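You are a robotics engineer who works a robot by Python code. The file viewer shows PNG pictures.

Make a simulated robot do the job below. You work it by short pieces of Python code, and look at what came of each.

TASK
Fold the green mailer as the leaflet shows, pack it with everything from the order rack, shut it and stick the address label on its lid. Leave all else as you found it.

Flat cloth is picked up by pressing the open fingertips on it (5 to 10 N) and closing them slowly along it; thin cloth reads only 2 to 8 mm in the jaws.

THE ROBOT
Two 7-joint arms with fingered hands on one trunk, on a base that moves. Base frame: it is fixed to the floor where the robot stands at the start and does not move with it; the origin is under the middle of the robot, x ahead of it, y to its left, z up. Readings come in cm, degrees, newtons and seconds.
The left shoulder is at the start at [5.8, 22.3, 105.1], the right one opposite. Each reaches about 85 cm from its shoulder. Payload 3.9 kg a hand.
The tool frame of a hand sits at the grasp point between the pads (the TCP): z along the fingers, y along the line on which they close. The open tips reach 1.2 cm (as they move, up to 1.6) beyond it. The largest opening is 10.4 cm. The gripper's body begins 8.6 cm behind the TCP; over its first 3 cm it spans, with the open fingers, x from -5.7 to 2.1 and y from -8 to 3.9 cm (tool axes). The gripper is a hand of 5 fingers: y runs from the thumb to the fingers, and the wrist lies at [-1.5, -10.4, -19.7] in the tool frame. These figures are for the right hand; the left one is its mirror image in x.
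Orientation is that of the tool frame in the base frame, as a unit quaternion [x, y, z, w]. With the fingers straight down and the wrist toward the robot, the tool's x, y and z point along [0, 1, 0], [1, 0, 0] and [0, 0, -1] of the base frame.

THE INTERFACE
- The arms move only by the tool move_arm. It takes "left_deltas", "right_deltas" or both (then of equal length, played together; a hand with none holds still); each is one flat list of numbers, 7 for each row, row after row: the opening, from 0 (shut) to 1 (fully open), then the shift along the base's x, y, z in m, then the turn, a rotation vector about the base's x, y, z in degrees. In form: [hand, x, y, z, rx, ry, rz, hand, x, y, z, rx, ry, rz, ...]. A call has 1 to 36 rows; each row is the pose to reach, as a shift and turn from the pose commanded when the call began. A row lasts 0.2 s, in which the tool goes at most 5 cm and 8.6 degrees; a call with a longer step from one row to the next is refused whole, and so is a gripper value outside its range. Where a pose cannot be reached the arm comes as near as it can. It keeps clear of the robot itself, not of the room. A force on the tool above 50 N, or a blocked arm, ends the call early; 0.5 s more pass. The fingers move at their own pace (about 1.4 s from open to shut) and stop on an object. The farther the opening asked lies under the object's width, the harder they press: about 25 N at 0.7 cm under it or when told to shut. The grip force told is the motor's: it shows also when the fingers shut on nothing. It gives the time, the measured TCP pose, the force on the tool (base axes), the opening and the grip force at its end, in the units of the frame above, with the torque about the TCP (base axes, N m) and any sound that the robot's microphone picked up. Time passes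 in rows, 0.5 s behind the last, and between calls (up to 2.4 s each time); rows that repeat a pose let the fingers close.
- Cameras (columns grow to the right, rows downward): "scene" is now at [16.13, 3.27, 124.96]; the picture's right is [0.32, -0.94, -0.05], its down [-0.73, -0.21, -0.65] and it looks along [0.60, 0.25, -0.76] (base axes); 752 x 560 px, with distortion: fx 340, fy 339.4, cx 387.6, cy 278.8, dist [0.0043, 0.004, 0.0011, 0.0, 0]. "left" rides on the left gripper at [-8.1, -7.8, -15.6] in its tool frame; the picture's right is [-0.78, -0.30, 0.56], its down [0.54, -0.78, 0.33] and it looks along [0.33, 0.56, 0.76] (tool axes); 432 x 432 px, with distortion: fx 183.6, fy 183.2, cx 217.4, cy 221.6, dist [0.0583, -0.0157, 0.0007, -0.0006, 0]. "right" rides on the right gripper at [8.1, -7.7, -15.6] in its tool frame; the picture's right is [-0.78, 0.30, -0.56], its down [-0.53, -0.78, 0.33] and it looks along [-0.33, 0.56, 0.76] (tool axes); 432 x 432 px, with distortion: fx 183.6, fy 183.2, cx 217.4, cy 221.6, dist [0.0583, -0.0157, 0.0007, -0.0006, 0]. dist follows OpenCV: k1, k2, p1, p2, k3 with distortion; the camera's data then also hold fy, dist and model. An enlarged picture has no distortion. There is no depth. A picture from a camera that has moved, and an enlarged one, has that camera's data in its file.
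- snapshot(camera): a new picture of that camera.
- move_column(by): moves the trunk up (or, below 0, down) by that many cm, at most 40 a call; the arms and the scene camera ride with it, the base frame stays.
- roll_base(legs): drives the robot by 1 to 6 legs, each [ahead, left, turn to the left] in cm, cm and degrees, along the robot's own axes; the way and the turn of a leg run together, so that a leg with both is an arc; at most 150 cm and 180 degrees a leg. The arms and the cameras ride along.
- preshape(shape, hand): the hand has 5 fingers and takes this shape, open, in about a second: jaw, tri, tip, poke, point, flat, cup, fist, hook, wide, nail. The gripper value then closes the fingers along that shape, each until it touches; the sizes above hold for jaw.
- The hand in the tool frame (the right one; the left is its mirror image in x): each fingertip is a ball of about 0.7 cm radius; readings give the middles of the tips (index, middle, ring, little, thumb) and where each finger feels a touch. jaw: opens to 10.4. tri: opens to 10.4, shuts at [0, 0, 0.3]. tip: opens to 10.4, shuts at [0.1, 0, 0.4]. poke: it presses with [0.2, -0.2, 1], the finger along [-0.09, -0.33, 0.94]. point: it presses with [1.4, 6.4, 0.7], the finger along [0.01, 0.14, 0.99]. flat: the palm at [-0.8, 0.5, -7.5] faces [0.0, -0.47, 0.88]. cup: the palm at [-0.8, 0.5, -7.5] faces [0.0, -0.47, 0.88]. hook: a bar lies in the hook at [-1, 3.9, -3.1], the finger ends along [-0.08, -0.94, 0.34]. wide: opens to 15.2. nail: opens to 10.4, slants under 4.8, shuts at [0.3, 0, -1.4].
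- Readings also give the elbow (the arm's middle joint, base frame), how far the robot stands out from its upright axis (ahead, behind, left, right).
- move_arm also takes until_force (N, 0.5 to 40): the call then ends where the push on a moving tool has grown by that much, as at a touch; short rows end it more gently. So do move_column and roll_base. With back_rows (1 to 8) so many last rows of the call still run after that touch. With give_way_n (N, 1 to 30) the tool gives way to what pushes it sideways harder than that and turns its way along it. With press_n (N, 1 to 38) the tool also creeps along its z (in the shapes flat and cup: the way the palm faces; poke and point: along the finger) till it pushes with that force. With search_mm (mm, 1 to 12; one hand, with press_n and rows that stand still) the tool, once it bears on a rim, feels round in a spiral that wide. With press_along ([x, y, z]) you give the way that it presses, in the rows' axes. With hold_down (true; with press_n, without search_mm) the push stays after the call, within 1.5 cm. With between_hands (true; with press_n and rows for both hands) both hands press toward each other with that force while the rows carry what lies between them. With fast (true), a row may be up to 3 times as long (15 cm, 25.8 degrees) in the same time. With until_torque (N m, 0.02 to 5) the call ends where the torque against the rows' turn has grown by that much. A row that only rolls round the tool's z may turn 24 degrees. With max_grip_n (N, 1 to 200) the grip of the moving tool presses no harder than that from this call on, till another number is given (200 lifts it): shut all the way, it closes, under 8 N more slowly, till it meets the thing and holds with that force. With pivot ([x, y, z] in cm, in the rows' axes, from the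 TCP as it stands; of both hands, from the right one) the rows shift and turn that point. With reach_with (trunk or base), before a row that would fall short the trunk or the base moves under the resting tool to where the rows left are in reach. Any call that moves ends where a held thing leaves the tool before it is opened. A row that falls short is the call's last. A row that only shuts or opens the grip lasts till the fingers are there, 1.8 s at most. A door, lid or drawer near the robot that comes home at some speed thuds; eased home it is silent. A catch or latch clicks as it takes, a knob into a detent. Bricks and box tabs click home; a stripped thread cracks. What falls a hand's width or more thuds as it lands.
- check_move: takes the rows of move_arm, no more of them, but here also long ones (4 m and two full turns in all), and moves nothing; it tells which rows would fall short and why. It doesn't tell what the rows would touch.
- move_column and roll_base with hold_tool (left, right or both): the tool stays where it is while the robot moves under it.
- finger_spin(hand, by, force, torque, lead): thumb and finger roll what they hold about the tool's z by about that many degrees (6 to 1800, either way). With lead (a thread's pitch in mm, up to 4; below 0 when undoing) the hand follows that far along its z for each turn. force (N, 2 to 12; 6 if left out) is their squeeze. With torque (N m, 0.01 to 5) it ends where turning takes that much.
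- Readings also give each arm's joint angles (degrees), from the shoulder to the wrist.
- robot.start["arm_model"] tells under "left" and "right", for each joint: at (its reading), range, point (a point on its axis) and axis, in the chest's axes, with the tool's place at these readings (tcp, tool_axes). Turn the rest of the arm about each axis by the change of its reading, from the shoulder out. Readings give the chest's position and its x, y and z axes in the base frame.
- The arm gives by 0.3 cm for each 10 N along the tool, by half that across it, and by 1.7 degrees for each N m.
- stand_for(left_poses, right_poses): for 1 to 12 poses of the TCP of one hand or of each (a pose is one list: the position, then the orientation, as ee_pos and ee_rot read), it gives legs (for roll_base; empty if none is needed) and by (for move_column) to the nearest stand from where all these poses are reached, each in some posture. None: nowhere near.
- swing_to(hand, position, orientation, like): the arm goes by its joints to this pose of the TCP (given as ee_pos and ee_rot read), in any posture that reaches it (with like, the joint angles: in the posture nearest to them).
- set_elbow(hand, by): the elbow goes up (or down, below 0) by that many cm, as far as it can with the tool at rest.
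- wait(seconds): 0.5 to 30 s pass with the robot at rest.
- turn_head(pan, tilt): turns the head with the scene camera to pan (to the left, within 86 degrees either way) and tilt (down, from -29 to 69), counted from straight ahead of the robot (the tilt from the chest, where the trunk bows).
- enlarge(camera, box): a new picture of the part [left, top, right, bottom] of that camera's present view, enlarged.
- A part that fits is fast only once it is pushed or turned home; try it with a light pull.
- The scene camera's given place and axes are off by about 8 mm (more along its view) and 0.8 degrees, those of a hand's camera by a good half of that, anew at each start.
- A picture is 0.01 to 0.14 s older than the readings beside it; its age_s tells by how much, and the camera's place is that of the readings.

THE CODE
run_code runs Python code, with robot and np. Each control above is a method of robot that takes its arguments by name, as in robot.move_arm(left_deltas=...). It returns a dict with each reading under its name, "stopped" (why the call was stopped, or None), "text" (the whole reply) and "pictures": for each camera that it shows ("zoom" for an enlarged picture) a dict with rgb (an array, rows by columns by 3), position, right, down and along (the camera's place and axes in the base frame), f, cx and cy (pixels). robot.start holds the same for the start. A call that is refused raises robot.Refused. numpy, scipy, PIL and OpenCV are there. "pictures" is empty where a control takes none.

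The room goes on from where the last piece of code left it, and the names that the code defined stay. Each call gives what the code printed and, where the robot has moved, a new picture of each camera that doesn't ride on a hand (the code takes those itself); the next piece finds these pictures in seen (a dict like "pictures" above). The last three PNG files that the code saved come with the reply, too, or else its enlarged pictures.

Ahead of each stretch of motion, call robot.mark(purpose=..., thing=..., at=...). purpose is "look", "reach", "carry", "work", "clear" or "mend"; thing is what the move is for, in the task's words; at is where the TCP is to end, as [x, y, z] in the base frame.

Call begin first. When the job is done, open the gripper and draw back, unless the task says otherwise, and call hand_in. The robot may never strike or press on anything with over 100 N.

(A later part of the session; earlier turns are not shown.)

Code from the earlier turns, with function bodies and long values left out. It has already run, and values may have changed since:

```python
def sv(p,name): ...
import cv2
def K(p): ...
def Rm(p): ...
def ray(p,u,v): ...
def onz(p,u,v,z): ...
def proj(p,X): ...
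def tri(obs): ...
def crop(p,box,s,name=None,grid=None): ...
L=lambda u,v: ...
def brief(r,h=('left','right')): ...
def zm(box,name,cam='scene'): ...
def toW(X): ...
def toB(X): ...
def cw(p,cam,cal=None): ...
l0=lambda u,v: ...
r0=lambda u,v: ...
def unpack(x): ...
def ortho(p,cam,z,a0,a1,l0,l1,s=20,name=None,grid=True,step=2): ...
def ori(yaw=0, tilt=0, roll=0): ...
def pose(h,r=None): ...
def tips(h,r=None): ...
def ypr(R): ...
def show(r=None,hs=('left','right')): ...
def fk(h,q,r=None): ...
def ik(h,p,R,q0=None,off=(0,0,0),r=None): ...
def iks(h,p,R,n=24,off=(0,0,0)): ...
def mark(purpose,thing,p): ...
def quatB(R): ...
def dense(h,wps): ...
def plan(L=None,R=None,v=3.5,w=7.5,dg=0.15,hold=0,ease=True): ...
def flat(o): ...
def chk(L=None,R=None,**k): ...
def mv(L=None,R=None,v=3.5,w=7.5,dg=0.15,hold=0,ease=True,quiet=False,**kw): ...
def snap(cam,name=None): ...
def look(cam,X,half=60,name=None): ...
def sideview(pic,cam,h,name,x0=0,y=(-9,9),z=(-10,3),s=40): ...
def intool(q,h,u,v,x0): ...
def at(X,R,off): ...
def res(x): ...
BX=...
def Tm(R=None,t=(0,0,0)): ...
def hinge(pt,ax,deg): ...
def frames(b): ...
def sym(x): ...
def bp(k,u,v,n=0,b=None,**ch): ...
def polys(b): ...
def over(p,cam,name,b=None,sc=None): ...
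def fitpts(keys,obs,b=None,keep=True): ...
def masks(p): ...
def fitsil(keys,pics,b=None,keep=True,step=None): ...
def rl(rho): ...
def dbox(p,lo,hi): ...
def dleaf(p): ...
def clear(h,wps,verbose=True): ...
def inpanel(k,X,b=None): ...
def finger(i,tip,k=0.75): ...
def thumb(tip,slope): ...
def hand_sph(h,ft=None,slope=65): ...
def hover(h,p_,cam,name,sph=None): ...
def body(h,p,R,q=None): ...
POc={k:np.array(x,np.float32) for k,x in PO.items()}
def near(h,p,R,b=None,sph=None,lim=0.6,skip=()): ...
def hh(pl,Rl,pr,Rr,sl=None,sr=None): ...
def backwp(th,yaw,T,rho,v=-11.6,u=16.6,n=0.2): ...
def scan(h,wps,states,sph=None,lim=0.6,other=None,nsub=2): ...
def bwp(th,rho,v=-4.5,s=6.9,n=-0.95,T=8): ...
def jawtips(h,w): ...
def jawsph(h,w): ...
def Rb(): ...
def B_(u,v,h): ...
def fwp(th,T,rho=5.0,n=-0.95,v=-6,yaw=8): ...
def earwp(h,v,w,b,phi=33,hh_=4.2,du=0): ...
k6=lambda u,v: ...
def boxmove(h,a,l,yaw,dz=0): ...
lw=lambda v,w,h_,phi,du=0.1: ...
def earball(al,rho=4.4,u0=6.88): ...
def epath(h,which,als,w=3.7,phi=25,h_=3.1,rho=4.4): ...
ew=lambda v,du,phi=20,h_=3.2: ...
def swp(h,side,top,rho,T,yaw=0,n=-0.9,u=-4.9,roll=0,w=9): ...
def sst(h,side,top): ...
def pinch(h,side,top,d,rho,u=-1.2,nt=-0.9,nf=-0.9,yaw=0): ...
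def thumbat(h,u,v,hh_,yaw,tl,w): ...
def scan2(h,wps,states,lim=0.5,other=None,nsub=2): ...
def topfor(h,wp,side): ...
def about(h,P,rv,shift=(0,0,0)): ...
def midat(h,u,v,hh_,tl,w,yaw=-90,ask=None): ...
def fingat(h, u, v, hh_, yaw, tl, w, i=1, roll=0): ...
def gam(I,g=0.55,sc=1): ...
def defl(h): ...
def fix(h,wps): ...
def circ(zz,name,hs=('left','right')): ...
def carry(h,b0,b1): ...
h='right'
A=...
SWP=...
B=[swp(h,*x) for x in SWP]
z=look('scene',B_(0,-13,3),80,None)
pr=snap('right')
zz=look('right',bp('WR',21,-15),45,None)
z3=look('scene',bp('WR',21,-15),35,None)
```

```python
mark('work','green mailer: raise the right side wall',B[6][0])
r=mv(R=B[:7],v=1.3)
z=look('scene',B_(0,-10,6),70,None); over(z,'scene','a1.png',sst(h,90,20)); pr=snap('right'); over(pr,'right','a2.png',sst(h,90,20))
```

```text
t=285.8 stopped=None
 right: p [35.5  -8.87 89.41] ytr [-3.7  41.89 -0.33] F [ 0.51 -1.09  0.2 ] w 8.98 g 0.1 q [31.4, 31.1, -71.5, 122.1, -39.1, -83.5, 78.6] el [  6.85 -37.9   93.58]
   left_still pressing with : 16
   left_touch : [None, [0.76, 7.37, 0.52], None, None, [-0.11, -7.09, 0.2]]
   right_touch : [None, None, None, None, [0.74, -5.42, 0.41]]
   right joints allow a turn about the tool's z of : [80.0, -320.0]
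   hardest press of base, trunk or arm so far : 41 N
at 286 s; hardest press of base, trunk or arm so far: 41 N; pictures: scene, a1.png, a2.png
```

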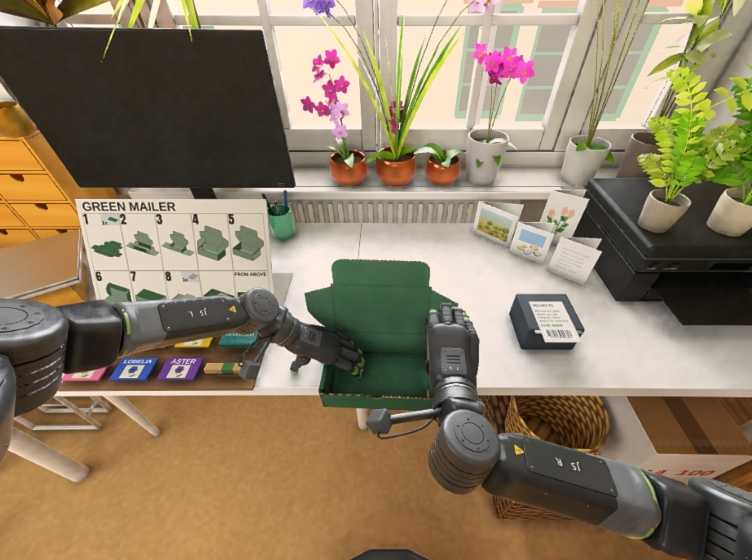

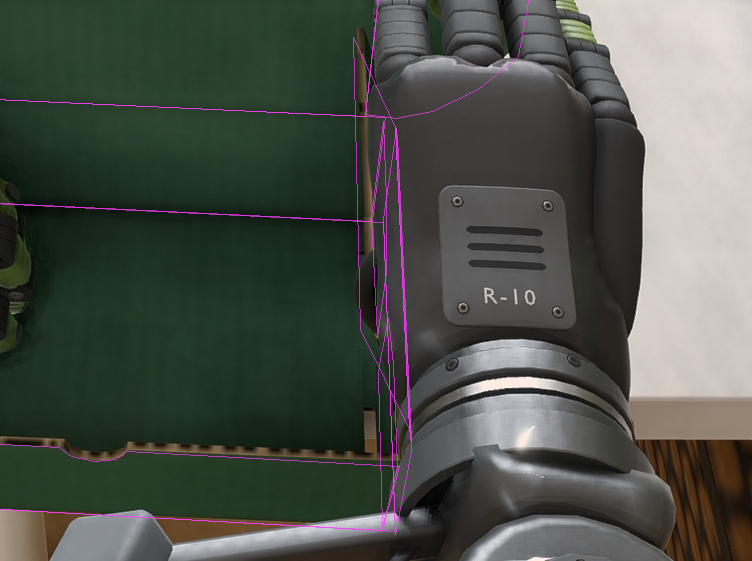

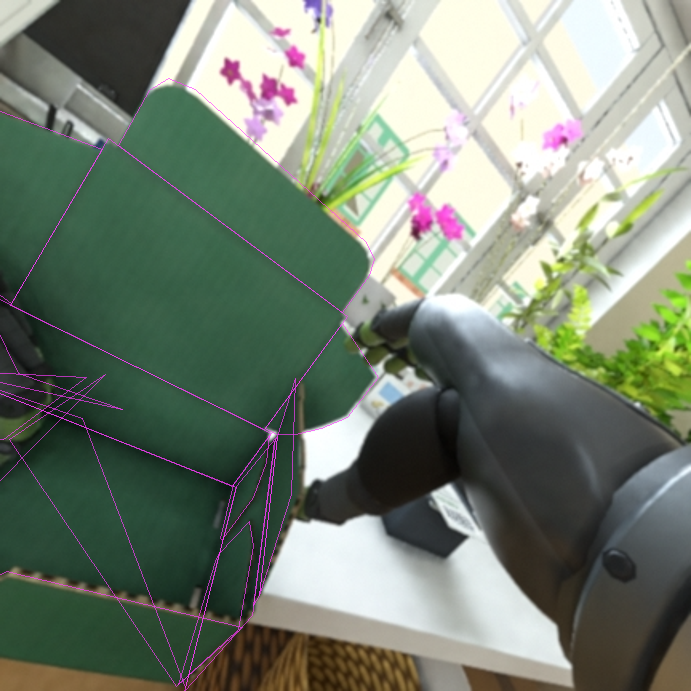

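```python
BX.update(F=89)
mark('work','green mailer: roll the right inner wall over',B[-1][0])
r=mv(R=B[7:],v=1.1,hold=1)
BX.update(sst(h,90,120))
z=look('scene',B_(0,-10,6),70,None); over(z,'scene','a1.png'); pr=snap('right'); over(pr,'right','a2.png')
W1=[thumbat(h,-4.6,7.5,9.5,-12,33,8.5),thumbat(h,-3.5,13,11.2,-45,38,8),thumbat(h,-1.5,16,8.5,-72,42,8),thumbat(h,0,15.8,5.3,-88,42,8),thumbat(h,0,13.6,4.8,-90,41,7.4),thumbat(h,0,12.0,5.0,-90,42,6.0)]
St1=[sst(h,80,85),sst(h,62,80),sst(h,62,80),sst(h,62,80),sst(h,70,80),sst(h,88,80)]
scan2(h,W1,St1,other=pose('left')); chk(R=W1,v=3)
```

```text
t=288.5 stopped=None
 right: p [36.4  -4.8  81.88] ytr [-3.59 29.83 -0.27] F [0.5  1.31 2.3 ] w 8.77 g 0.1 q [31.5, 23.2, -71.3, 109.8, -29.5, -81.1, 78.7] el [  7.98 -33.64  92.17]
   left_still pressing with : 16
   left_touch : [None, [0.64, 7.37, 0.45], None, None, [-0.09, -7.0, 0.21]]
   right_touch : [None, None, None, None, [-0.37, -5.89, 0.89]]
   right joints allow a turn about the tool's z of : [80.0, -110.0]
   hardest press of base, trunk or arm so far : 41 N
0.5 [36.3 -5.1 84. ]  w8.8   (16.7, 'palm', 'table') (11.4, 'middle1', 'indextip') | thumb/IR:-0.7in thumbtip/IR:0.0in
1.0 [36.3 -5.4 86.1] [ 8. 33. -0.] w8.5 [ 35  32 -72 118 -24 -71  75]  (18.6, 'cuff', 'table') (12.5, 'middle1', 'indextip') | 
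1.5 [36.  -7.3 87.1]  w8.2   (18.9, 'cuff', 'table') (13.8, 'middle1', 'indextip') | 
2.0 [35.7 -9.2 88. ] [41. 38. -0.] w8.0 [ 42  55 -73 117 -18 -19  77]  (18.9, 'cuff', 'table') (15.3, 'middle1', 'indextip') | 
2.5 [ 35.9 -10.3  86.8]  w8.0   (16.3, 'wrist', 'label') (15.2, 'middle1', 'indextip') | 
3.0 [ 36.  -11.5  85.5] [68. 42. -0.] w8.0 [ 44  54 -70  93 -19  29  73]  (11.2, 'wrist', 'label') (15.5, 'middle1', 'indextip') | 
3.5 [ 36.3 -11.4  83.9]  w8.0   (7.9, 'wrist', 'label') (14.5, 'middle1', 'indextip') | 
4.0 [ 36.6 -11.2  82.3] [84. 42.  0.] w8.0 [ 50  43 -74  72 -22  54  70]  (4.8, 'wrist', 'label') (13.5, 'middle1', 'middletip') | 
4.5 [ 36.7 -10.2  82. ]  w7.7   (4.6, 'wrist', 'label') (12.5, 'middle1', 'middletip') | middletip/IR:0.3out thumbtip/OR:0.4out indextip/IR:0.4out
5.0 [36.7 -9.2 81.6] [86. 41.  0.] w7.4 [ 51  40 -76  70 -24  54  71]  (4.5, 'wrist', 'label') (11.4, 'middle1', 'middletip') | thumbtip/OR:-0.1out thumb/OR:0.3out indextip/IR:0.3out middletip/IR:0.3out thumb/SR:0.4out ringtip/IR:0.4out
5.5 [36.7 -8.7 81.5]  w6.7   (4.4, 'wrist', 'label') (11.1, 'middle1', 'middletip') | thumbtip/OR:-0.1out middletip/IR:0.2out indextip/IR:0.3out thumb/OR:0.4out
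6.0 [36.7 -8.2 81.4] [86. 42.  0.] w6.0 [ 50  39 -75  69 -23  54  70]  (4.3, 'wrist', 'label') (10.7, 'middle1', 'middletip') | thumbtip/OR:-0.1out
15 rows: every row is in reach
right fingertips at the last pose, as now bent (base frame): [[43.5, 40.5, 84.6], [45.2, 40.9, 84.6], [46.8, 41.0, 85.0], [48.6, 40.3, 86.1], [45.7, 32.9, 77.7]]
at 289 s; hardest press of base, trunk or arm so far: 41 N; pictures: scene, a1.png, a2.png
```

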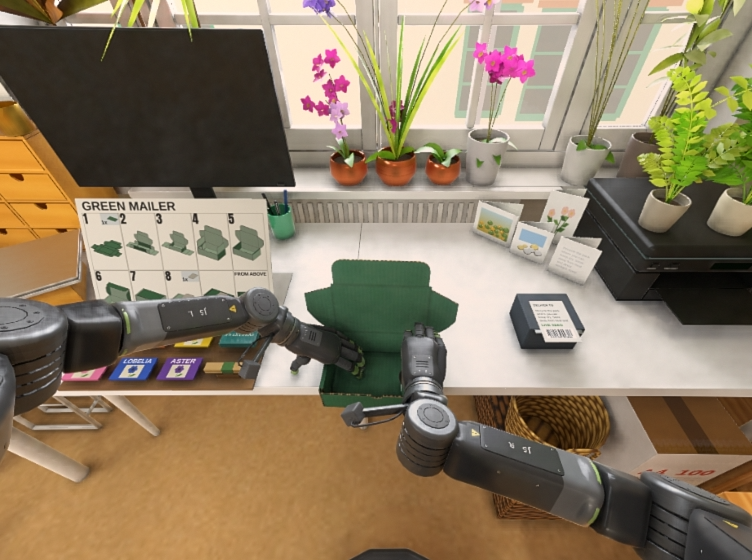

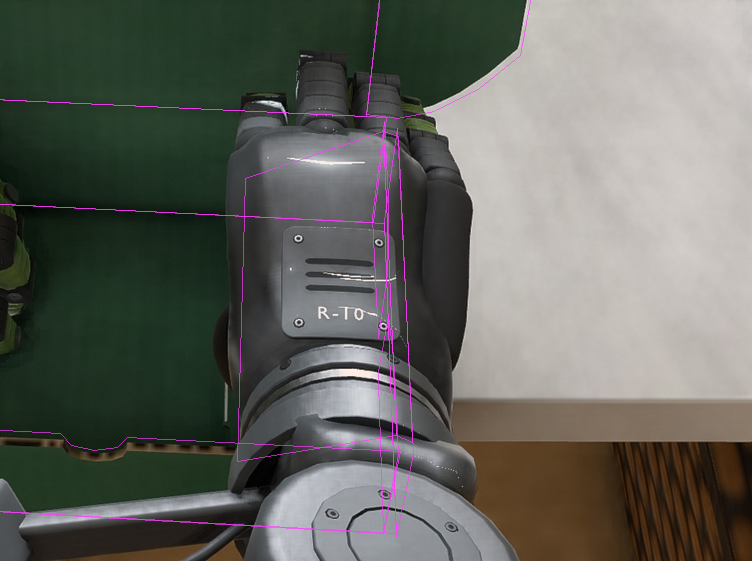

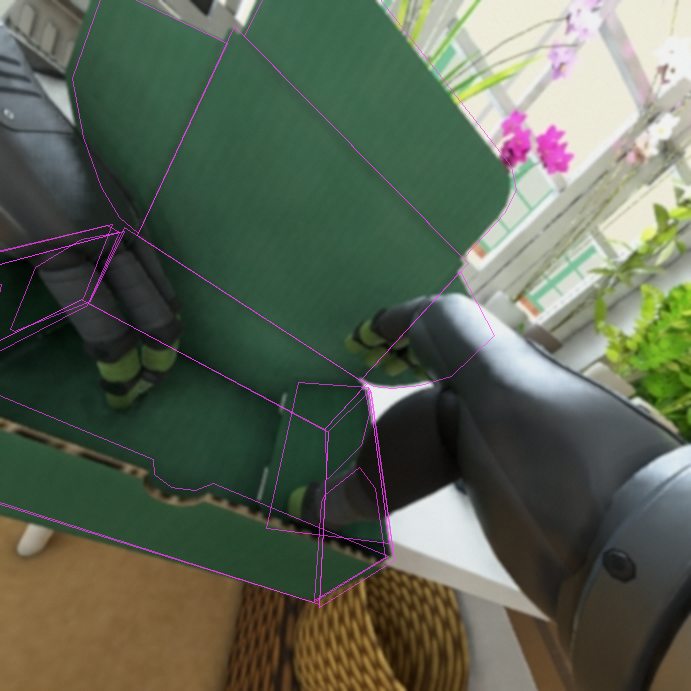

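```python
BX.update(F=86)
mark('reach','green mailer: top fold of the right wall',W1[-1][0])
r=mv(R=W1,v=[3,3,3,2.5,1.2,1.0])
BX.update(sst(h,88,80))
print([inpanel('base',x).round(2) for x in tips('right')])
z=look('scene',B_(0,-9,5),55,None); over(z,'scene','a1.png'); pl=look('left',B_(0,-9,5),70,None); over(pl,'left','a2.png')
```

```text
t=292.3 stopped=None
 right: p [36.91 -8.47 81.26] ytr [85.96 42.26  0.32] F [ 0.75 -0.64  0.  ] w 6.15 g 0.1 q [48.0, 38.7, -70.5, 68.9, -27.4, 55.3, 72.6] el [ 11.71 -41.84 100.6 ]
   left_still pressing with : 16
   left_touch : [None, [0.71, 7.23, 0.41], None, None, [-0.13, -7.02, 0.18]]
   right_touch : [None, [-0.83, 3.54, 1.2], None, None, None]
   right joints allow a turn about the tool's z of : [260.0, -360.0]
   hardest press of base, trunk or arm so far : 41 N
[array([-0.39, -6.81,  9.69]), array([ 1.36, -6.71,  9.73]), array([ 3.04, -6.87, 10.12]), array([ 4.29, -7.89, 10.61]), array([  0.16, -12.5 ,   4.63])]
at 292 s; hardest press of base, trunk or arm so far: 41 N; pictures: scene, a1.png, a2.png
```

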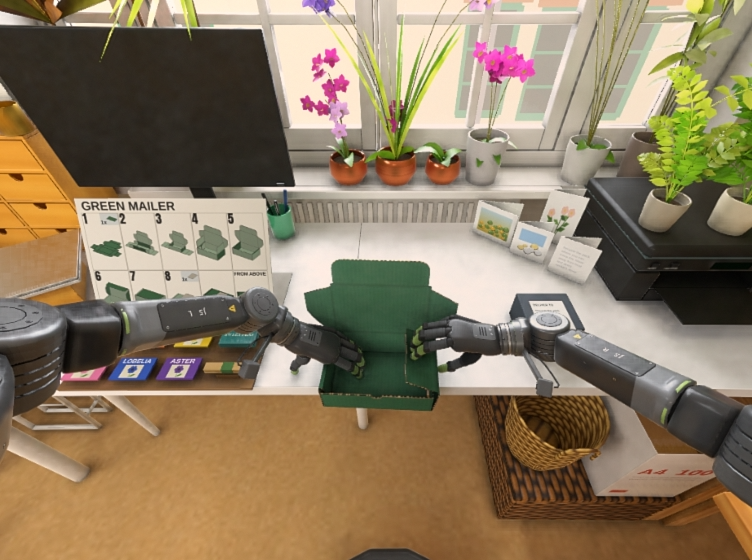

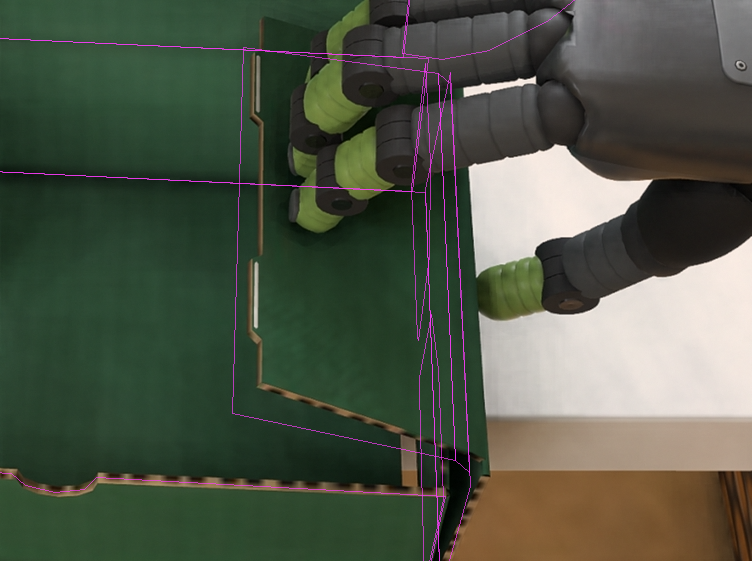

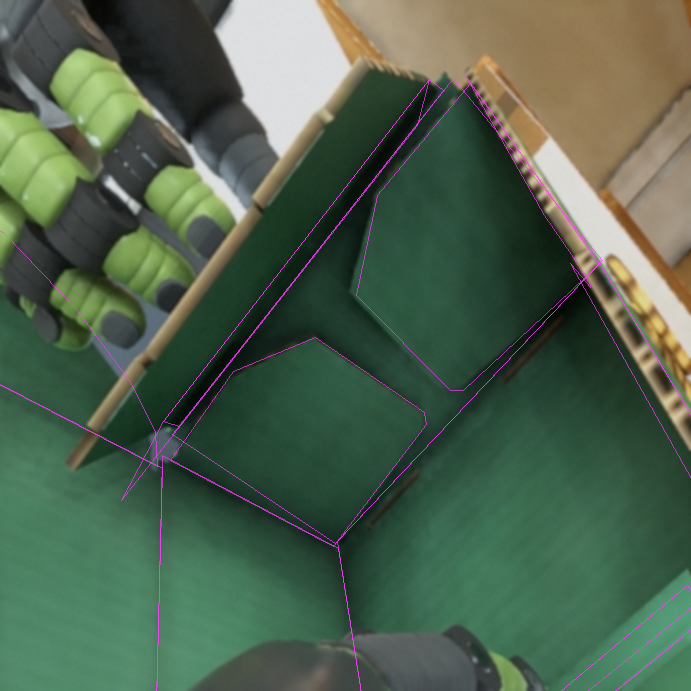

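```python
W2=[thumbat(h,0,11.8,5.6,-90,44,3.5),thumbat(h,0,11.8,6.5,-90,45,1.2),fingat(h,1.1,-10.55,7.85,90,45,0.35)]
scan2(h,W2,[sst(h,90,76)]*3,other=pose('left'))
mark('reach','green mailer: top fold of the right wall',W2[-1][0])
r=mv(R=W2,v=0.6,dg=0.045,ease=False,hold=4)
BX.update(sst(h,90,78))
print([inpanel('base',x).round(2) for x in tips('right')])
z=look('scene',B_(-2,-10.5,6),28,None); circ(z,'a1.png',('right',)); pl=look('left',B_(0,-9,5),70,None); over(pl,'left','a2.png')
```

```text
0.5 [36.8 -8.7 81.2]  w4.8   (3.6, 'wrist', 'label') (11.6, 'middle1', 'middletip') | thumbtip/OR:0.1out
1.0 [36.7 -9.  81.2] [86. 44.  0.] w3.5 [ 47  38 -69  67 -26  57  70]  (3.2, 'wrist', 'label') (12.2, 'middle1', 'middletip') | thumbtip/OR:-0.1out thumbtip/SR:0.4out indextip/IR:0.4out middletip/IR:0.4out
1.5 [36.6 -9.4 81.3]  w2.4   (3.0, 'wrist', 'label') (12.9, 'middle1', 'middletip') | thumbtip/OR:-0.1out thumbtip/SR:0.1out indextip/IR:0.3out middletip/IR:0.3out
2.0 [36.6 -9.8 81.3] [86. 45. -0.] w1.2 [ 46  39 -69  66 -25  59  69]  (2.8, 'wrist', 'label') (13.6, 'middle1', 'middletip') | thumbtip/OR:-0.1out thumbtip/SR:-0.1out indextip/IR:0.2out middletip/IR:0.2out
2.5 [ 36.6 -10.   81.3]  w0.8   (2.7, 'wrist', 'label') (13.9, 'middle2', 'middletip') | thumbtip/OR:-0.0out thumbtip/SR:0.0out indextip/IR:0.1out middletip/IR:0.1out indextip/SR:0.4out middletip/SR:0.4out ringtip/IR:0.4out
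3.0 [ 36.6 -10.2  81.2] [86. 45. -0.] w0.3 [ 46  39 -68  66 -25  60  69]  (2.6, 'wrist', 'label') (14.1, 'middle2', 'middletip') | indextip/IR:0.0out middletip/IR:-0.0out thumbtip/OR:0.1out indextip/SR:0.1out middletip/SR:0.1out thumbtip/SR:0.1out ringtip/IR:0.3out ringtip/SR:0.4out
t=295.7 stopped=stopped in row 13 (right hand): the held thing left the tool; the commanded pose is now the measured one
 right: p [ 36.5  -10.09  81.41] ytr [85.91 45.01  0.41] F [ 0.54  0.05 -0.8 ] w 1.8 g 4.8 q [46.1, 39.6, -68.5, 67.1, -24.9, 59.1, 69.7] el [ 11.11 -42.37 100.07]
   left_mean force : [-1.87, 0.26, 16.29]
   left_still pressing with : 16
   left_touch : [None, [0.74, 7.33, 0.48], None, None, [-0.14, -6.87, 0.17]]
   right_mean force : [0.02, -0.4, 0.15]
   right_touch : [None, None, None, None, [0.14, -0.91, 0.81]]
   right joints allow a turn about the tool's z of : [260.0, -360.0]
   hardest press of base, trunk or arm so far : 41 N
   stopped in row 13 (right hand) : the held thing left the tool; the commanded pose is now the measured one
[array([ -0.66, -10.31,   8.3 ]), array([  1.02, -10.07,   8.57]), array([  2.51, -10.6 ,   8.41]), array([  4.09, -11.28,   9.4 ]), array([ -0.19, -12.21,   6.59])]
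at 296 s; hardest press of base, trunk or arm so far: 41 N; pictures: scene, a1.png, a2.png
```

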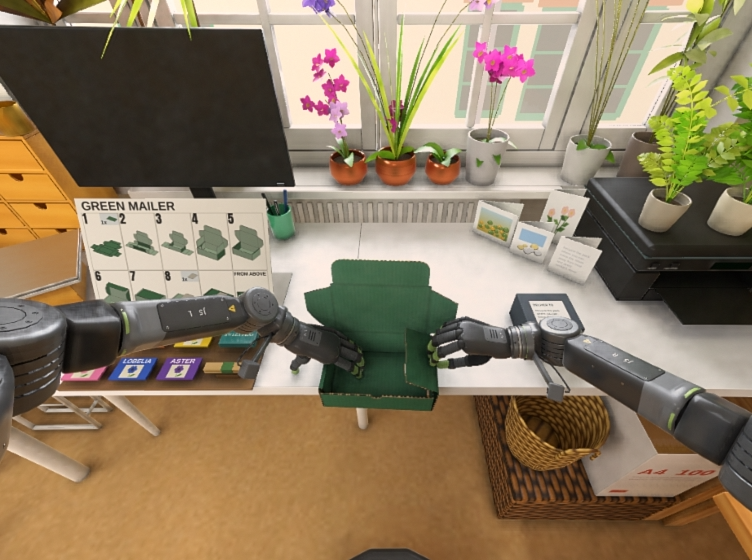

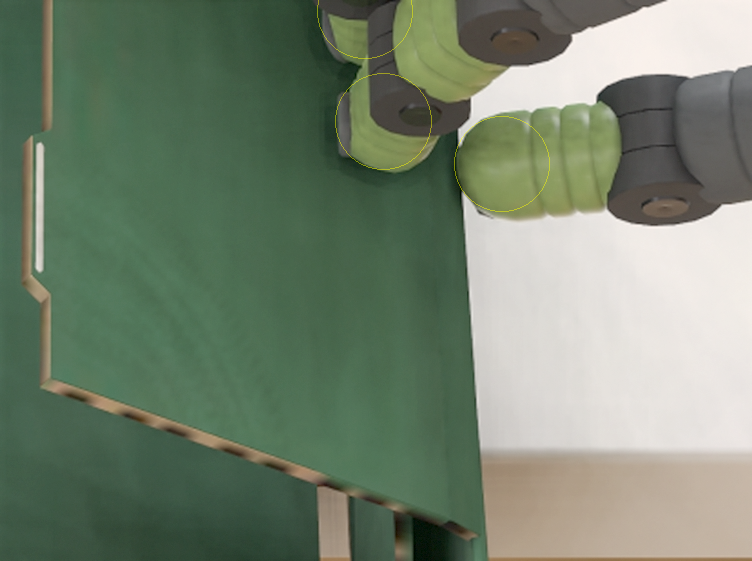

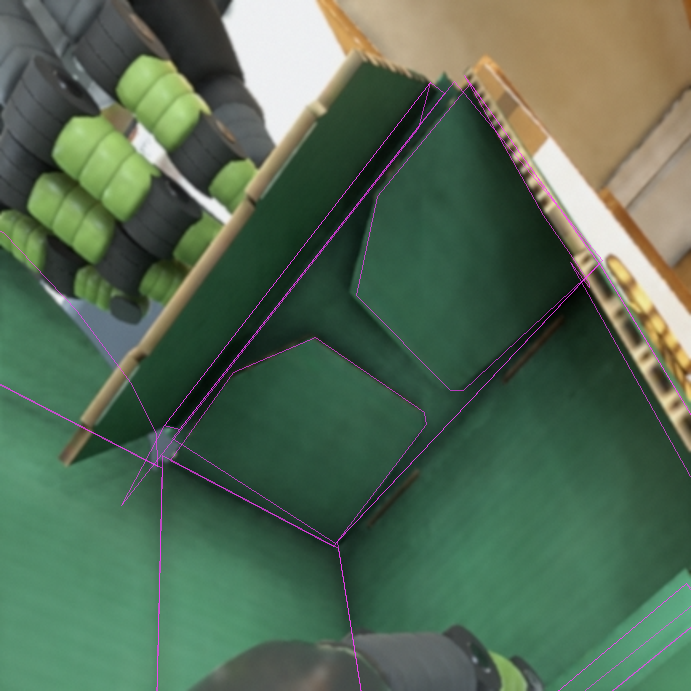

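```python
W2=[fingat(h,1.1,-10.5,7.85,90,45,0.35),fingat(h,1.1,-10.5,7.45,90,45,0.35)]
r=mv(R=W2,v=0.12,dg=0.15,ease=False,hold=3)
print([inpanel('base',x).round(2) for x in tips('right')])
z=look('scene',B_(-2,-10.5,6),28,None); circ(z,'a1.png',('right',)); pl=look('left',B_(0,-9,5),70,None); over(pl,'left','a2.png')
```

```text
t=300.5 stopped=None
 right: p [ 36.66 -10.02  81.12] ytr [86.13 45.09  0.19] F [-0.4  -1.34  5.5 ] w 0.48 g 4.4 q [45.9, 39.0, -68.3, 65.7, -24.7, 60.1, 69.0] el [ 11.07 -41.79  99.92]
   left_mean force : [-1.29, 0.0, 15.85]
   left_still pressing with : 16
   left_touch : [None, [0.74, 7.36, 0.53], None, None, [-0.02, -7.04, 0.19]]
   right_mean force : [-0.14, -0.49, 4.11]
   right_touch : [None, [-1.16, 0.67, 1.22], None, None, [0.22, -0.16, 0.6]]
   right joints allow a turn about the tool's z of : [270.0, -360.0]
   hardest press of base, trunk or arm so far : 41 N
[array([ -0.51, -10.63,   7.63]), array([  1.11, -10.32,   7.79]), array([  2.8 , -11.1 ,   7.57]), array([  4.21, -11.8 ,   8.7 ]), array([  0.09, -11.57,   7.  ])]
at 301 s; hardest press of base, trunk or arm so far: 41 N; pictures: scene, a1.png, a2.png
```

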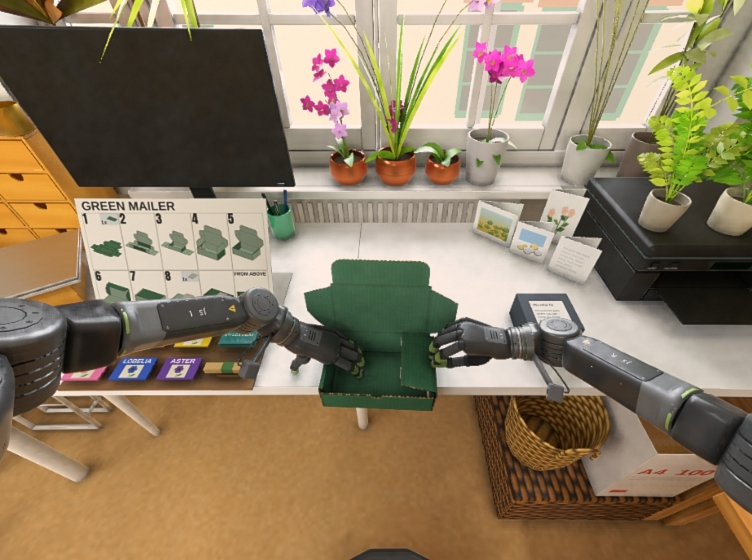

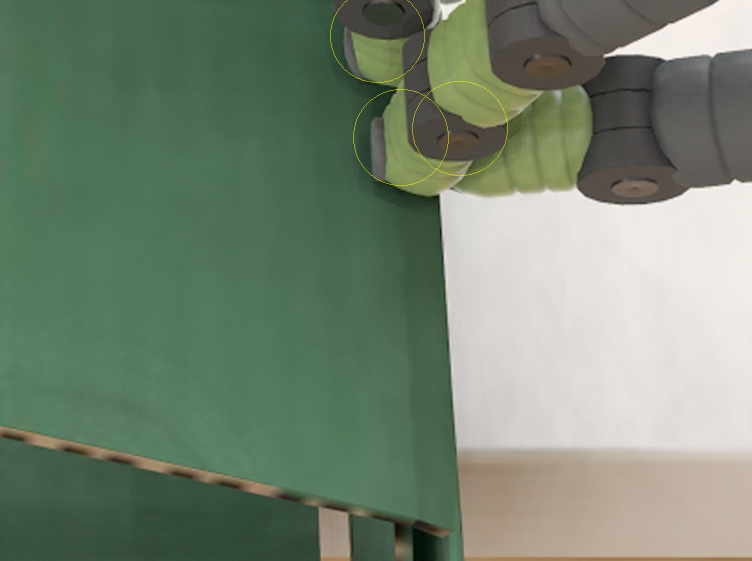

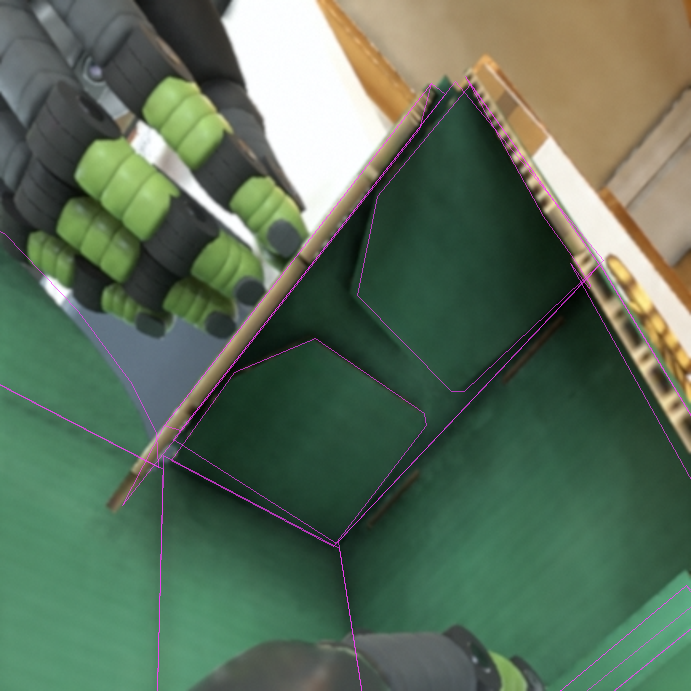

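```python
p,R=pose('right')
mark('work','green mailer: hold the right wall by its top fold',p)
r=mv(R=[(p,R)],hold=4,ease=False,press_n=12,press_along=[0,0,-1],hold_down=True)
print([inpanel('base',x).round(2) for x in tips('right')])
z=look('scene',B_(-2,-10.5,6),28,None); circ(z,'a1.png',('right',))
LS=[(-0.1,4.6,3.5,-90,-3,12.6),(-0.3,3.5,8.0,-88,-5,12.6),(-0.3,-2.0,10.2,-83,0,12.6),(-0.4,-6.1,9.3,-78,3,13),(-0.5,-6.05,7.0,-77,4,13),(-0.5,-6.4,5.0,-76,4,13.5),(-0.5,-7.2,3.6,-75,3,14.4),(-0.5,-8.3,2.5,-75,2.5,15.2),(-0.5,-9.25,2.0,-75,2.5,15.2)]
WL=[fingat('left',*x,i=0) for x in LS]
scan2('left',WL,[sst('right',90,t) for t in (80,80,80,80,100,125,145,165,178)],other=pose('right'),lim=0.8)
```

```text
t=302.1 stopped=None
 right: p [ 36.68 -10.13  80.88] ytr [86.65 45.41 -0.44] F [-0.81 -1.32 11.  ] w 0.49 g 5.4 q [45.7, 38.4, -68.1, 64.7, -24.7, 60.6, 68.0] el [ 11.11 -41.4   99.6 ]
   left_mean force : [-0.79, 0.61, 15.76]
   left_still pressing with : 16
   left_touch : [None, [0.68, 7.48, 0.47], None, None, [-0.13, -7.14, 0.21]]
   right_mean force : [-1.04, -0.96, 8.79]
   right_still pressing with : 12
   right_touch : [[0.66, 0.64, 0.9], [-1.35, 0.92, 1.2], [-3.06, 0.07, 0.79], None, [0.08, -0.09, 0.68]]
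   right joints allow a turn about the tool's z of : [270.0, -360.0]
   hardest press of base, trunk or arm so far : 41 N
[array([ -0.47, -10.67,   7.53]), array([  1.12, -10.18,   7.57]), array([  2.82, -11.2 ,   7.35]), array([  4.23, -11.91,   8.49]), array([  0.1 , -11.64,   6.89])]
0.5 [38.6 12.8 75.5]  w12.6   (8.1, 'palm', 'table') (13.2, 'middle2', 'middletip') | 
1.0 [38.6 12.8 77.1] [-94.  -3.   0.] w12.6 [  84   31 -119   72  -45   43  100]  (9.6, 'palm', 'table') (12.9, 'middle2', 'middle2') | 
1.5 [38.3 12.3 79.5]  w12.6   (11.9, 'palm', 'table') (12.0, 'middle2', 'middle2') | 
2.0 [38.1 11.8 81.9] [-92.  -5.   0.] w12.6 [  93   32 -123   80  -47   41  111]  (14.3, 'palm', 'table') (11.3, 'middle2', 'middle2') | 
2.5 [37.6  9.  82.7]  w12.6   (15.2, 'palm', 'table') (8.8, 'middle2', 'middle2') | 
3.0 [37.1  6.3 83.5] [-87.  -0.   0.] w12.6 [  94   30 -123   86  -47   32  119]  (16.1, 'palm', 'table') (6.5, 'middle2', 'middle2') | 
3.5 [36.6  4.3 82.8]  w12.8   (15.4, 'palm', 'table') (4.5, 'middle2', 'middle2') | 
4.0 [36.1  2.4 82.1] [-82.   3.  -0.] w13.0 [  93   26 -126   88  -47   22  126]  (14.8, 'palm', 'table') (2.5, 'middle2', 'middle2') | middletip/IR:0.5out indextip/IR:0.7out
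4.5 [36.   2.4 80.8]  w13.0   (13.6, 'palm', 'table') (2.4, 'middle2', 'middle2') | middletip/IR:0.3out indextip/IR:0.4out ringtip/IR:0.7out
5.0 [35.9  2.4 79.6] [-81.   4.  -0.] w13.0 [  90   26 -125   87  -48   19  124]  (12.4, 'palm', 'table') (2.5, 'middle2', 'middle2') | indextip/IR:0.0out middletip/IR:0.0out ringtip/IR:0.5out index/IR:0.6out middle/IR:0.7out
5.5 [35.8  2.3 78.5]  w13.2   (11.3, 'palm', 'table') (2.5, 'middle2', 'middle2') | indextip/IR:-0.0out middletip/IR:0.1out index/IR:0.6out ringtip/IR:0.6out middle/IR:0.7out
6.0 [35.7  2.3 77.4] [-80.   4.   0.] w13.5 [  87   25 -125   85  -48   17  124]  (10.2, 'palm', 'table') (2.6, 'middle2', 'middletip') | indextip/IR:-0.0out middletip/IR:0.2out index/IR:0.5out middle/IR:0.7out ringtip/IR:0.7out
6.5 [35.6  2.1 76.7]  w14.0   (9.4, 'palm', 'table') (2.4, 'middle2', 'middletip') | indextip/IR:-0.1out middletip/IR:0.2out index/IR:0.4out middle/IR:0.6out ringtip/IR:0.8out
7.0 [35.4  1.9 75.9] [-79.   3.  -0.] w14.4 [  86   23 -127   84  -48   15  126]  (8.6, 'palm', 'table') (2.4, 'middle2', 'middletip') | indextip/IR:-0.1out middletip/IR:0.3out index/IR:0.4out middle/IR:0.6out
7.5 [35.3  1.6 75.2]  w14.8   (7.9, 'palm', 'table') (2.3, 'middle1', 'middletip') | indextip/IR:-0.1out index/IR:0.3out middletip/IR:0.3out middle/IR:0.6out
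8.0 [35.3  1.2 74.5] [-79.   2.   0.] w15.2 [  85   21 -128   82  -49   14  126]  (7.2, 'palm', 'table') (2.2, 'middle1', 'middletip') | indextip/IR:0.0out index/IR:0.3out middletip/IR:0.4out middle/IR:0.6out
8.5 [35.2  0.7 74.3]  w15.2   (7.0, 'palm', 'table') (1.9, 'middle1', 'middletip') | indextip/IR:-0.0out index/IR:0.2out middletip/IR:0.4out middle/IR:0.5out
9.0 [35.2  0.3 74. ] [-79.   2.   0.] w15.2 [  84   20 -128   81  -48   14  127]  (6.7, 'palm', 'table') (1.6, 'middle1', 'middletip') | indextip/IR:-0.0out index/IR:0.2out middletip/IR:0.4out middle/IR:0.5out thumbtip/base:0.6in indextip/FR:0.6in index/FR:0.7in
at 302 s; hardest press of base, trunk or arm so far: 41 N; pictures: scene, a1.png
```

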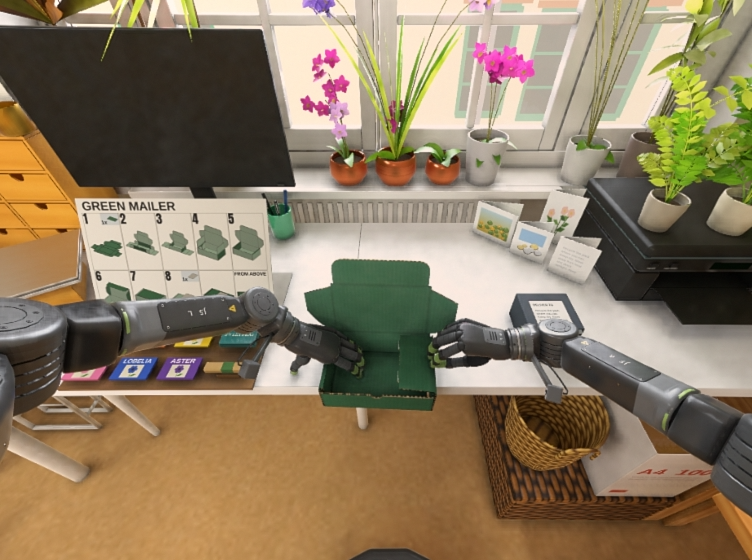

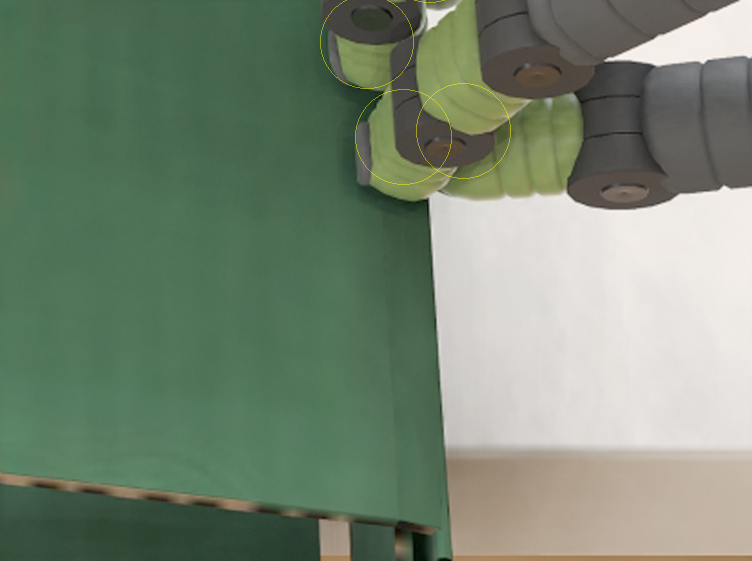

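```python
WLa=[(w[0]+[0,0,0.8],*w[1:]) for w in WL[:4]]
mark('reach','green mailer: right inner wall',WL[3][0])
r=mv(L=WLa,v=[2,2.5,2.5,2])
print([inpanel('base',x).round(2) for x in tips('left')])
z=look('scene',B_(0,-7,5),55,None); over(z,'scene','a1.png',sst('right',90,85))
```

```text
t=305.4 stopped=None
 left: p [36.19  2.62 81.93] ytr [-81.99   1.33  -0.88] F [-0.33  0.31 -0.1 ] w 12.88 g 0.1 q [94.3, 25.2, -126.1, 87.7, -48.6, 23.2, 128.5] el [ 22.59  34.47 118.72]
   right_still pressing with : 12
   right_touch : [[0.82, 0.72, 1.07], [-1.46, 0.91, 1.2], [-3.19, 0.21, 0.85], None, [0.16, -0.06, 0.47]]
   left joints allow a turn about the tool's z of : [340.0, -10.0]
   hardest press of base, trunk or arm so far : 41 N
[array([-0.37, -5.92,  8.89]), array([ 1.29, -5.5 ,  8.8 ]), array([ 2.91, -5.14,  9.07]), array([ 4.3 , -4.49, 11.21]), array([-2.76,  8.42,  8.62])]
at 305 s; hardest press of base, trunk or arm so far: 41 N; pictures: scene, a1.png
```

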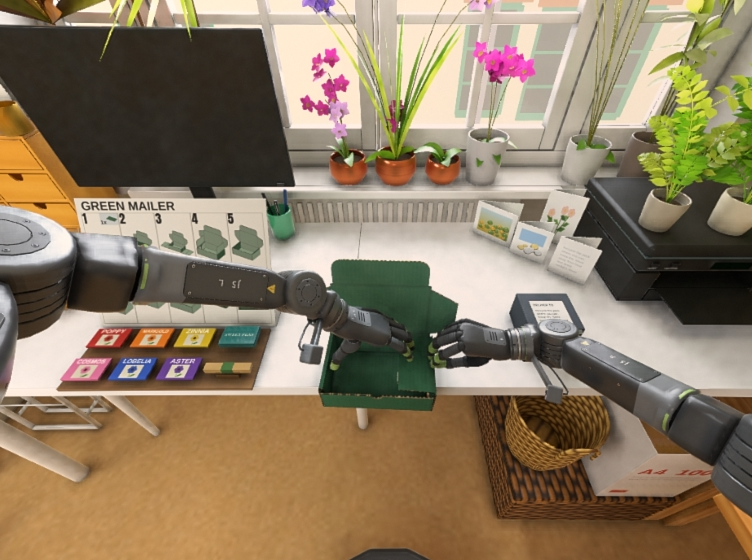

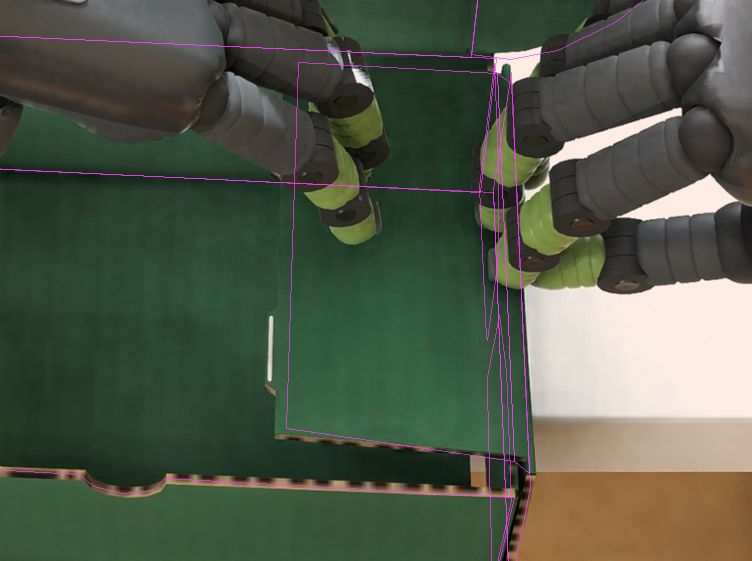

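```python
chk(L=WL[4:],v=0.8)
mark('work','green mailer: roll the right inner wall down',WL[-1][0])
r=mv(L=WL[4:],v=[0.9,0.9,0.8,0.7,0.5],hold=1)
show(r,['right'])
print([inpanel('base',x).round(2) for x in tips('left')],[inpanel('base',x).round(2) for x in tips('right')])
z=look('scene',B_(-2,-10.5,4),30,None); circ(z,'a1.png'); zl=look('left',B_(-3.5,-10.1,0.2),22,None); gam(zl['rgb'],0.55,1.5).save('a2.png')
```

```text
12 rows: every row is in reach
left fingertips at the last pose, as now bent (base frame): [[43.9, 37.9, 74.8], [45.4, 38.7, 74.8], [46.8, 39.5, 75.2], [48.0, 40.5, 77.2], [37.6, 50.8, 74.3]]
t=307.4 stopped=stopped in row 8 (right hand): the held thing left the tool; the commanded pose is now the measured one
 left: p [35.64  2.28 77.24] ytr [-79.29   4.53   0.2 ] F [-0.19  1.83  1.  ] w 14.48 g 0.1 q [87.0, 25.5, -125.8, 86.0, -49.3, 15.7, 125.5] el [ 22.26  34.55 114.83]
   left_touch : [None, [0.74, 8.22, -0.27], None, None, None]
   right_still pressing with : 12
   right_touch : [[0.65, 0.56, 0.8], [-1.34, 0.85, 1.2], None, None, None]
   left joints allow a turn about the tool's z of : [360.0, -20.0]
   hardest press of base, trunk or arm so far : 41 N
   stopped in row 8 (right hand) : the held thing left the tool; the commanded pose is now the measured one
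t=307.4 stopped=stopped in row 8 (right hand): the held thing left the tool; the commanded pose is now the measured one
 right: p [ 36.69 -10.23  80.34] ytr [86.49 45.31 -0.36] F [-0.57 -1.92 10.  ] w 0.37 g 0.0 q [45.5, 38.3, -68.1, 64.3, -24.6, 60.7, 67.7] el [ 11.03 -41.46  99.45]
   left_touch : [None, [0.74, 8.22, -0.27], None, None, None]
   right_still pressing with : 12
   right_touch : [[0.65, 0.56, 0.8], [-1.34, 0.85, 1.2], None, None, None]
   left joints allow a turn about the tool's z of : [360.0, -20.0]
   hardest press of base, trunk or arm so far : 41 N
   stopped in row 8 (right hand) : the held thing left the tool; the commanded pose is now the measured one
[array([-0.39, -6.9 ,  5.4 ]), array([ 1.21, -6.37,  5.03]), array([ 2.91, -5.98,  5.62]), array([ 4.34, -4.92,  7.53]), array([-3.86,  8.72,  3.97])] [array([ -0.47, -10.46,   7.03]), array([  1.24, -10.36,   7.07]), array([  2.86, -10.64,   7.38]), array([  4.29, -11.53,   8.35]), array([  0.14, -11.97,   5.74])]
at 307 s; hardest press of base, trunk or arm so far: 41 N; pictures: scene, a1.png, a2.png
```

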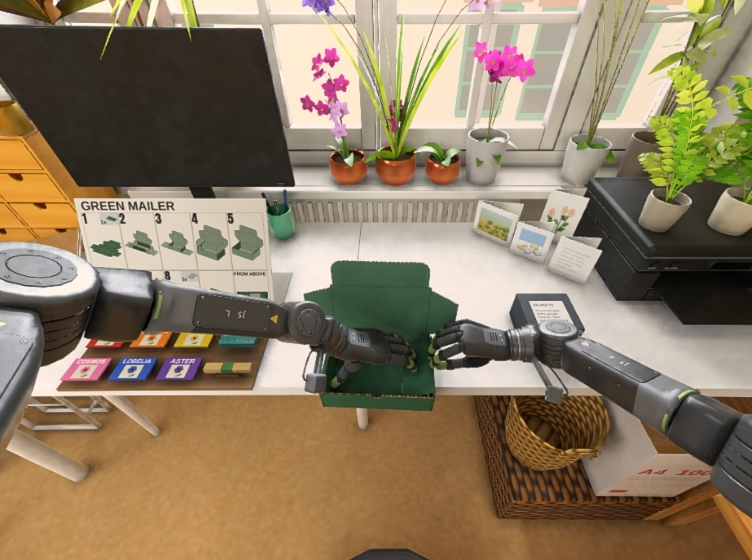

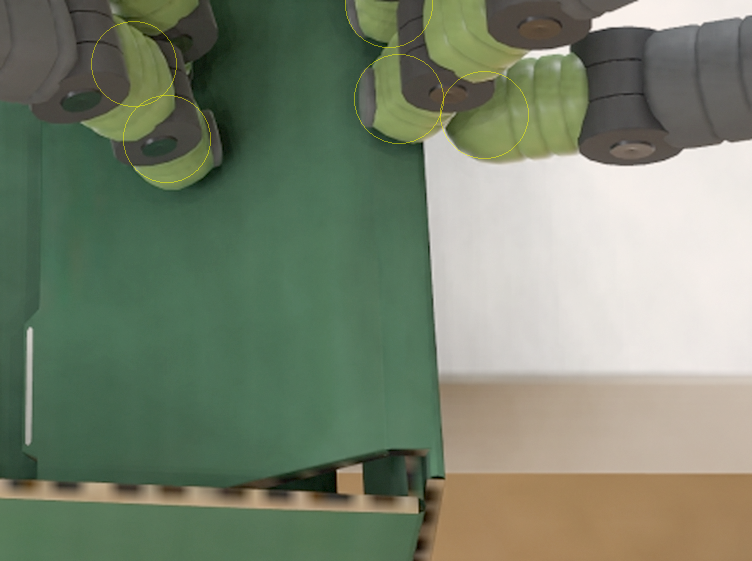

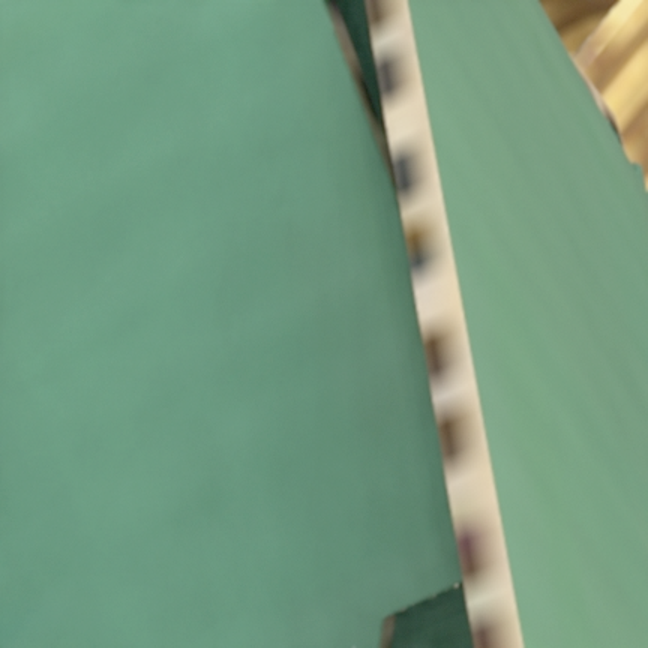

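```python
r=mv(L=WL[6:],v=[0.8,0.7,0.45],hold=1)
show(r,['right'])
print([inpanel('base',x).round(2) for x in tips('left')],[inpanel('base',x).round(2) for x in tips('right')])
z=look('scene',B_(-2,-10.5,4),30,None); circ(z,'a1.png'); zl=look('left',B_(-3.5,-10.1,0.2),22,None); gam(zl['rgb'],0.55,1.5).save('a2.png')
```

```text
t=309.7 stopped=None
 left: p [35.22  0.63 74.29] ytr [-78.45   4.17   0.14] F [-0.67 14.91  9.9 ] w 15.18 g 0.1 q [83.8, 21.4, -127.0, 82.2, -49.3, 12.9, 126.2] el [ 22.74  32.14 113.02]
   left_touch : [[-0.79, 8.62, -0.78], None, None, None, None]
   right_still pressing with : 12
   right_touch : [[0.61, 0.42, 0.68], [-1.21, 0.42, 0.96], None, None, [-0.05, -0.67, 0.66]]
   left joints allow a turn about the tool's z of : [360.0, -10.0]
   hardest press of base, trunk or arm so far : 41 N
t=309.7 stopped=None
 right: p [ 36.76 -10.4   80.41] ytr [86.41 45.3  -0.45] F [-1.29 -7.13 11.6 ] w 0.37 g 0.1 q [45.5, 38.5, -68.1, 64.1, -24.7, 60.8, 67.7] el [ 10.73 -41.6   99.81]
   left_touch : [[-0.79, 8.62, -0.78], None, None, None, None]
   right_still pressing with : 12
   right_touch : [[0.61, 0.42, 0.68], [-1.21, 0.42, 0.96], None, None, [-0.05, -0.67, 0.66]]
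   left joints allow a turn about the tool's z of : [360.0, -10.0]
   hardest press of base, trunk or arm so far : 41 N
[array([-0.51, -8.45,  2.48]), array([ 1.09, -8.34,  2.46]), array([ 2.68, -7.98,  2.89]), array([ 4.3, -6.8,  5. ]), array([-4.33,  7.38,  1.5 ])] [array([ -0.43, -10.67,   7.  ]), array([  1.23, -10.89,   6.97]), array([  3.03, -10.99,   7.39]), array([  4.37, -11.7 ,   8.42]), array([  0.23, -12.2 ,   5.8 ])]
at 310 s; hardest press of base, trunk or arm so far: 41 N; pictures: scene, a1.png, a2.png
```

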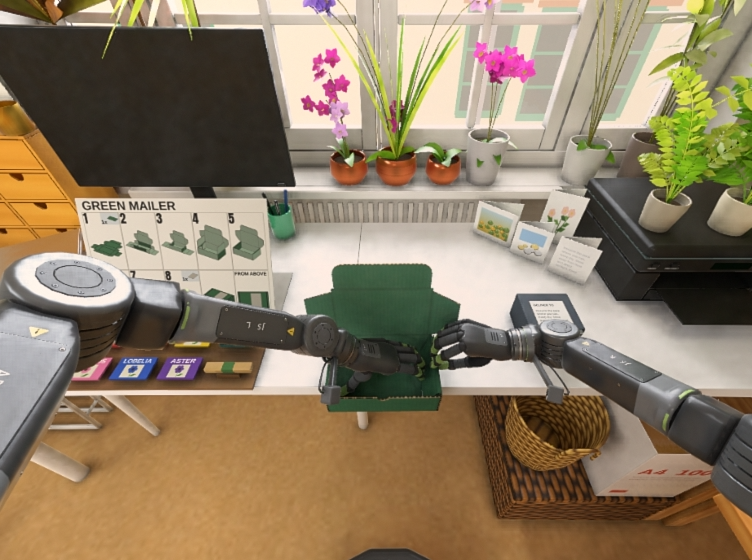

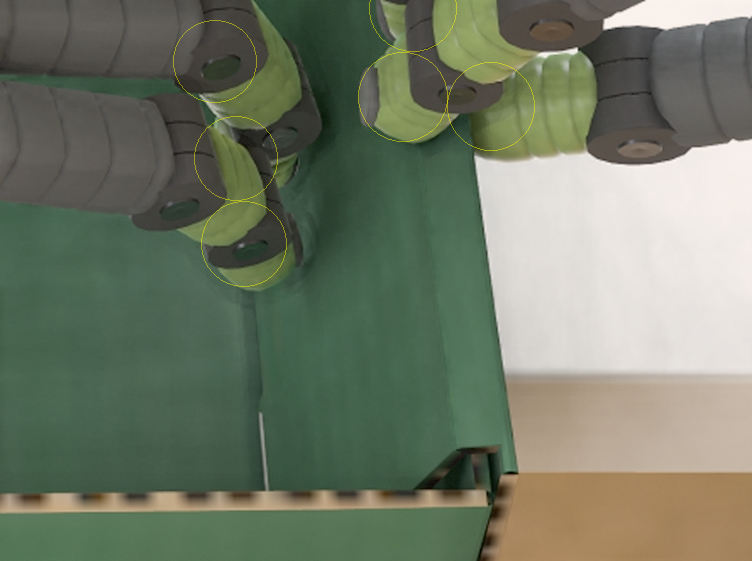

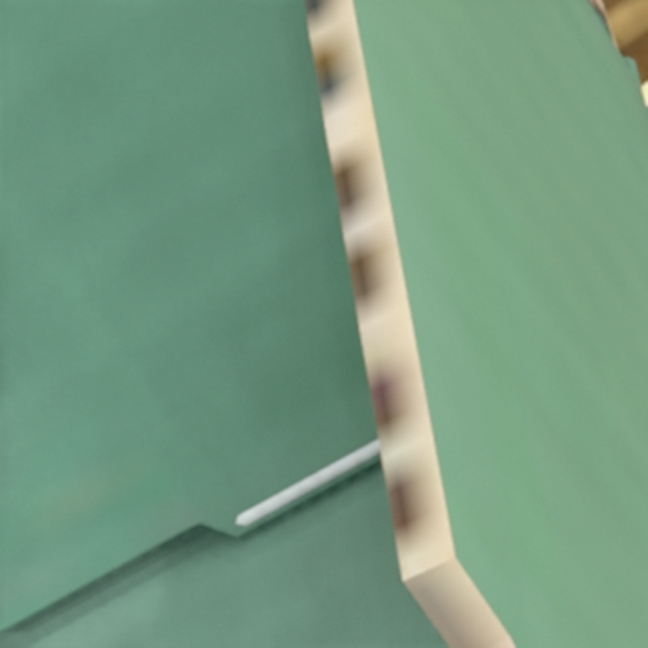

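```python
z=look('scene',B_(3,-3,6),110,None); over(z,'scene','a1.png',sst('right',90,163))
```

```text
at 310 s; hardest press of base, trunk or arm so far: 41 N; pictures: a1.png
```

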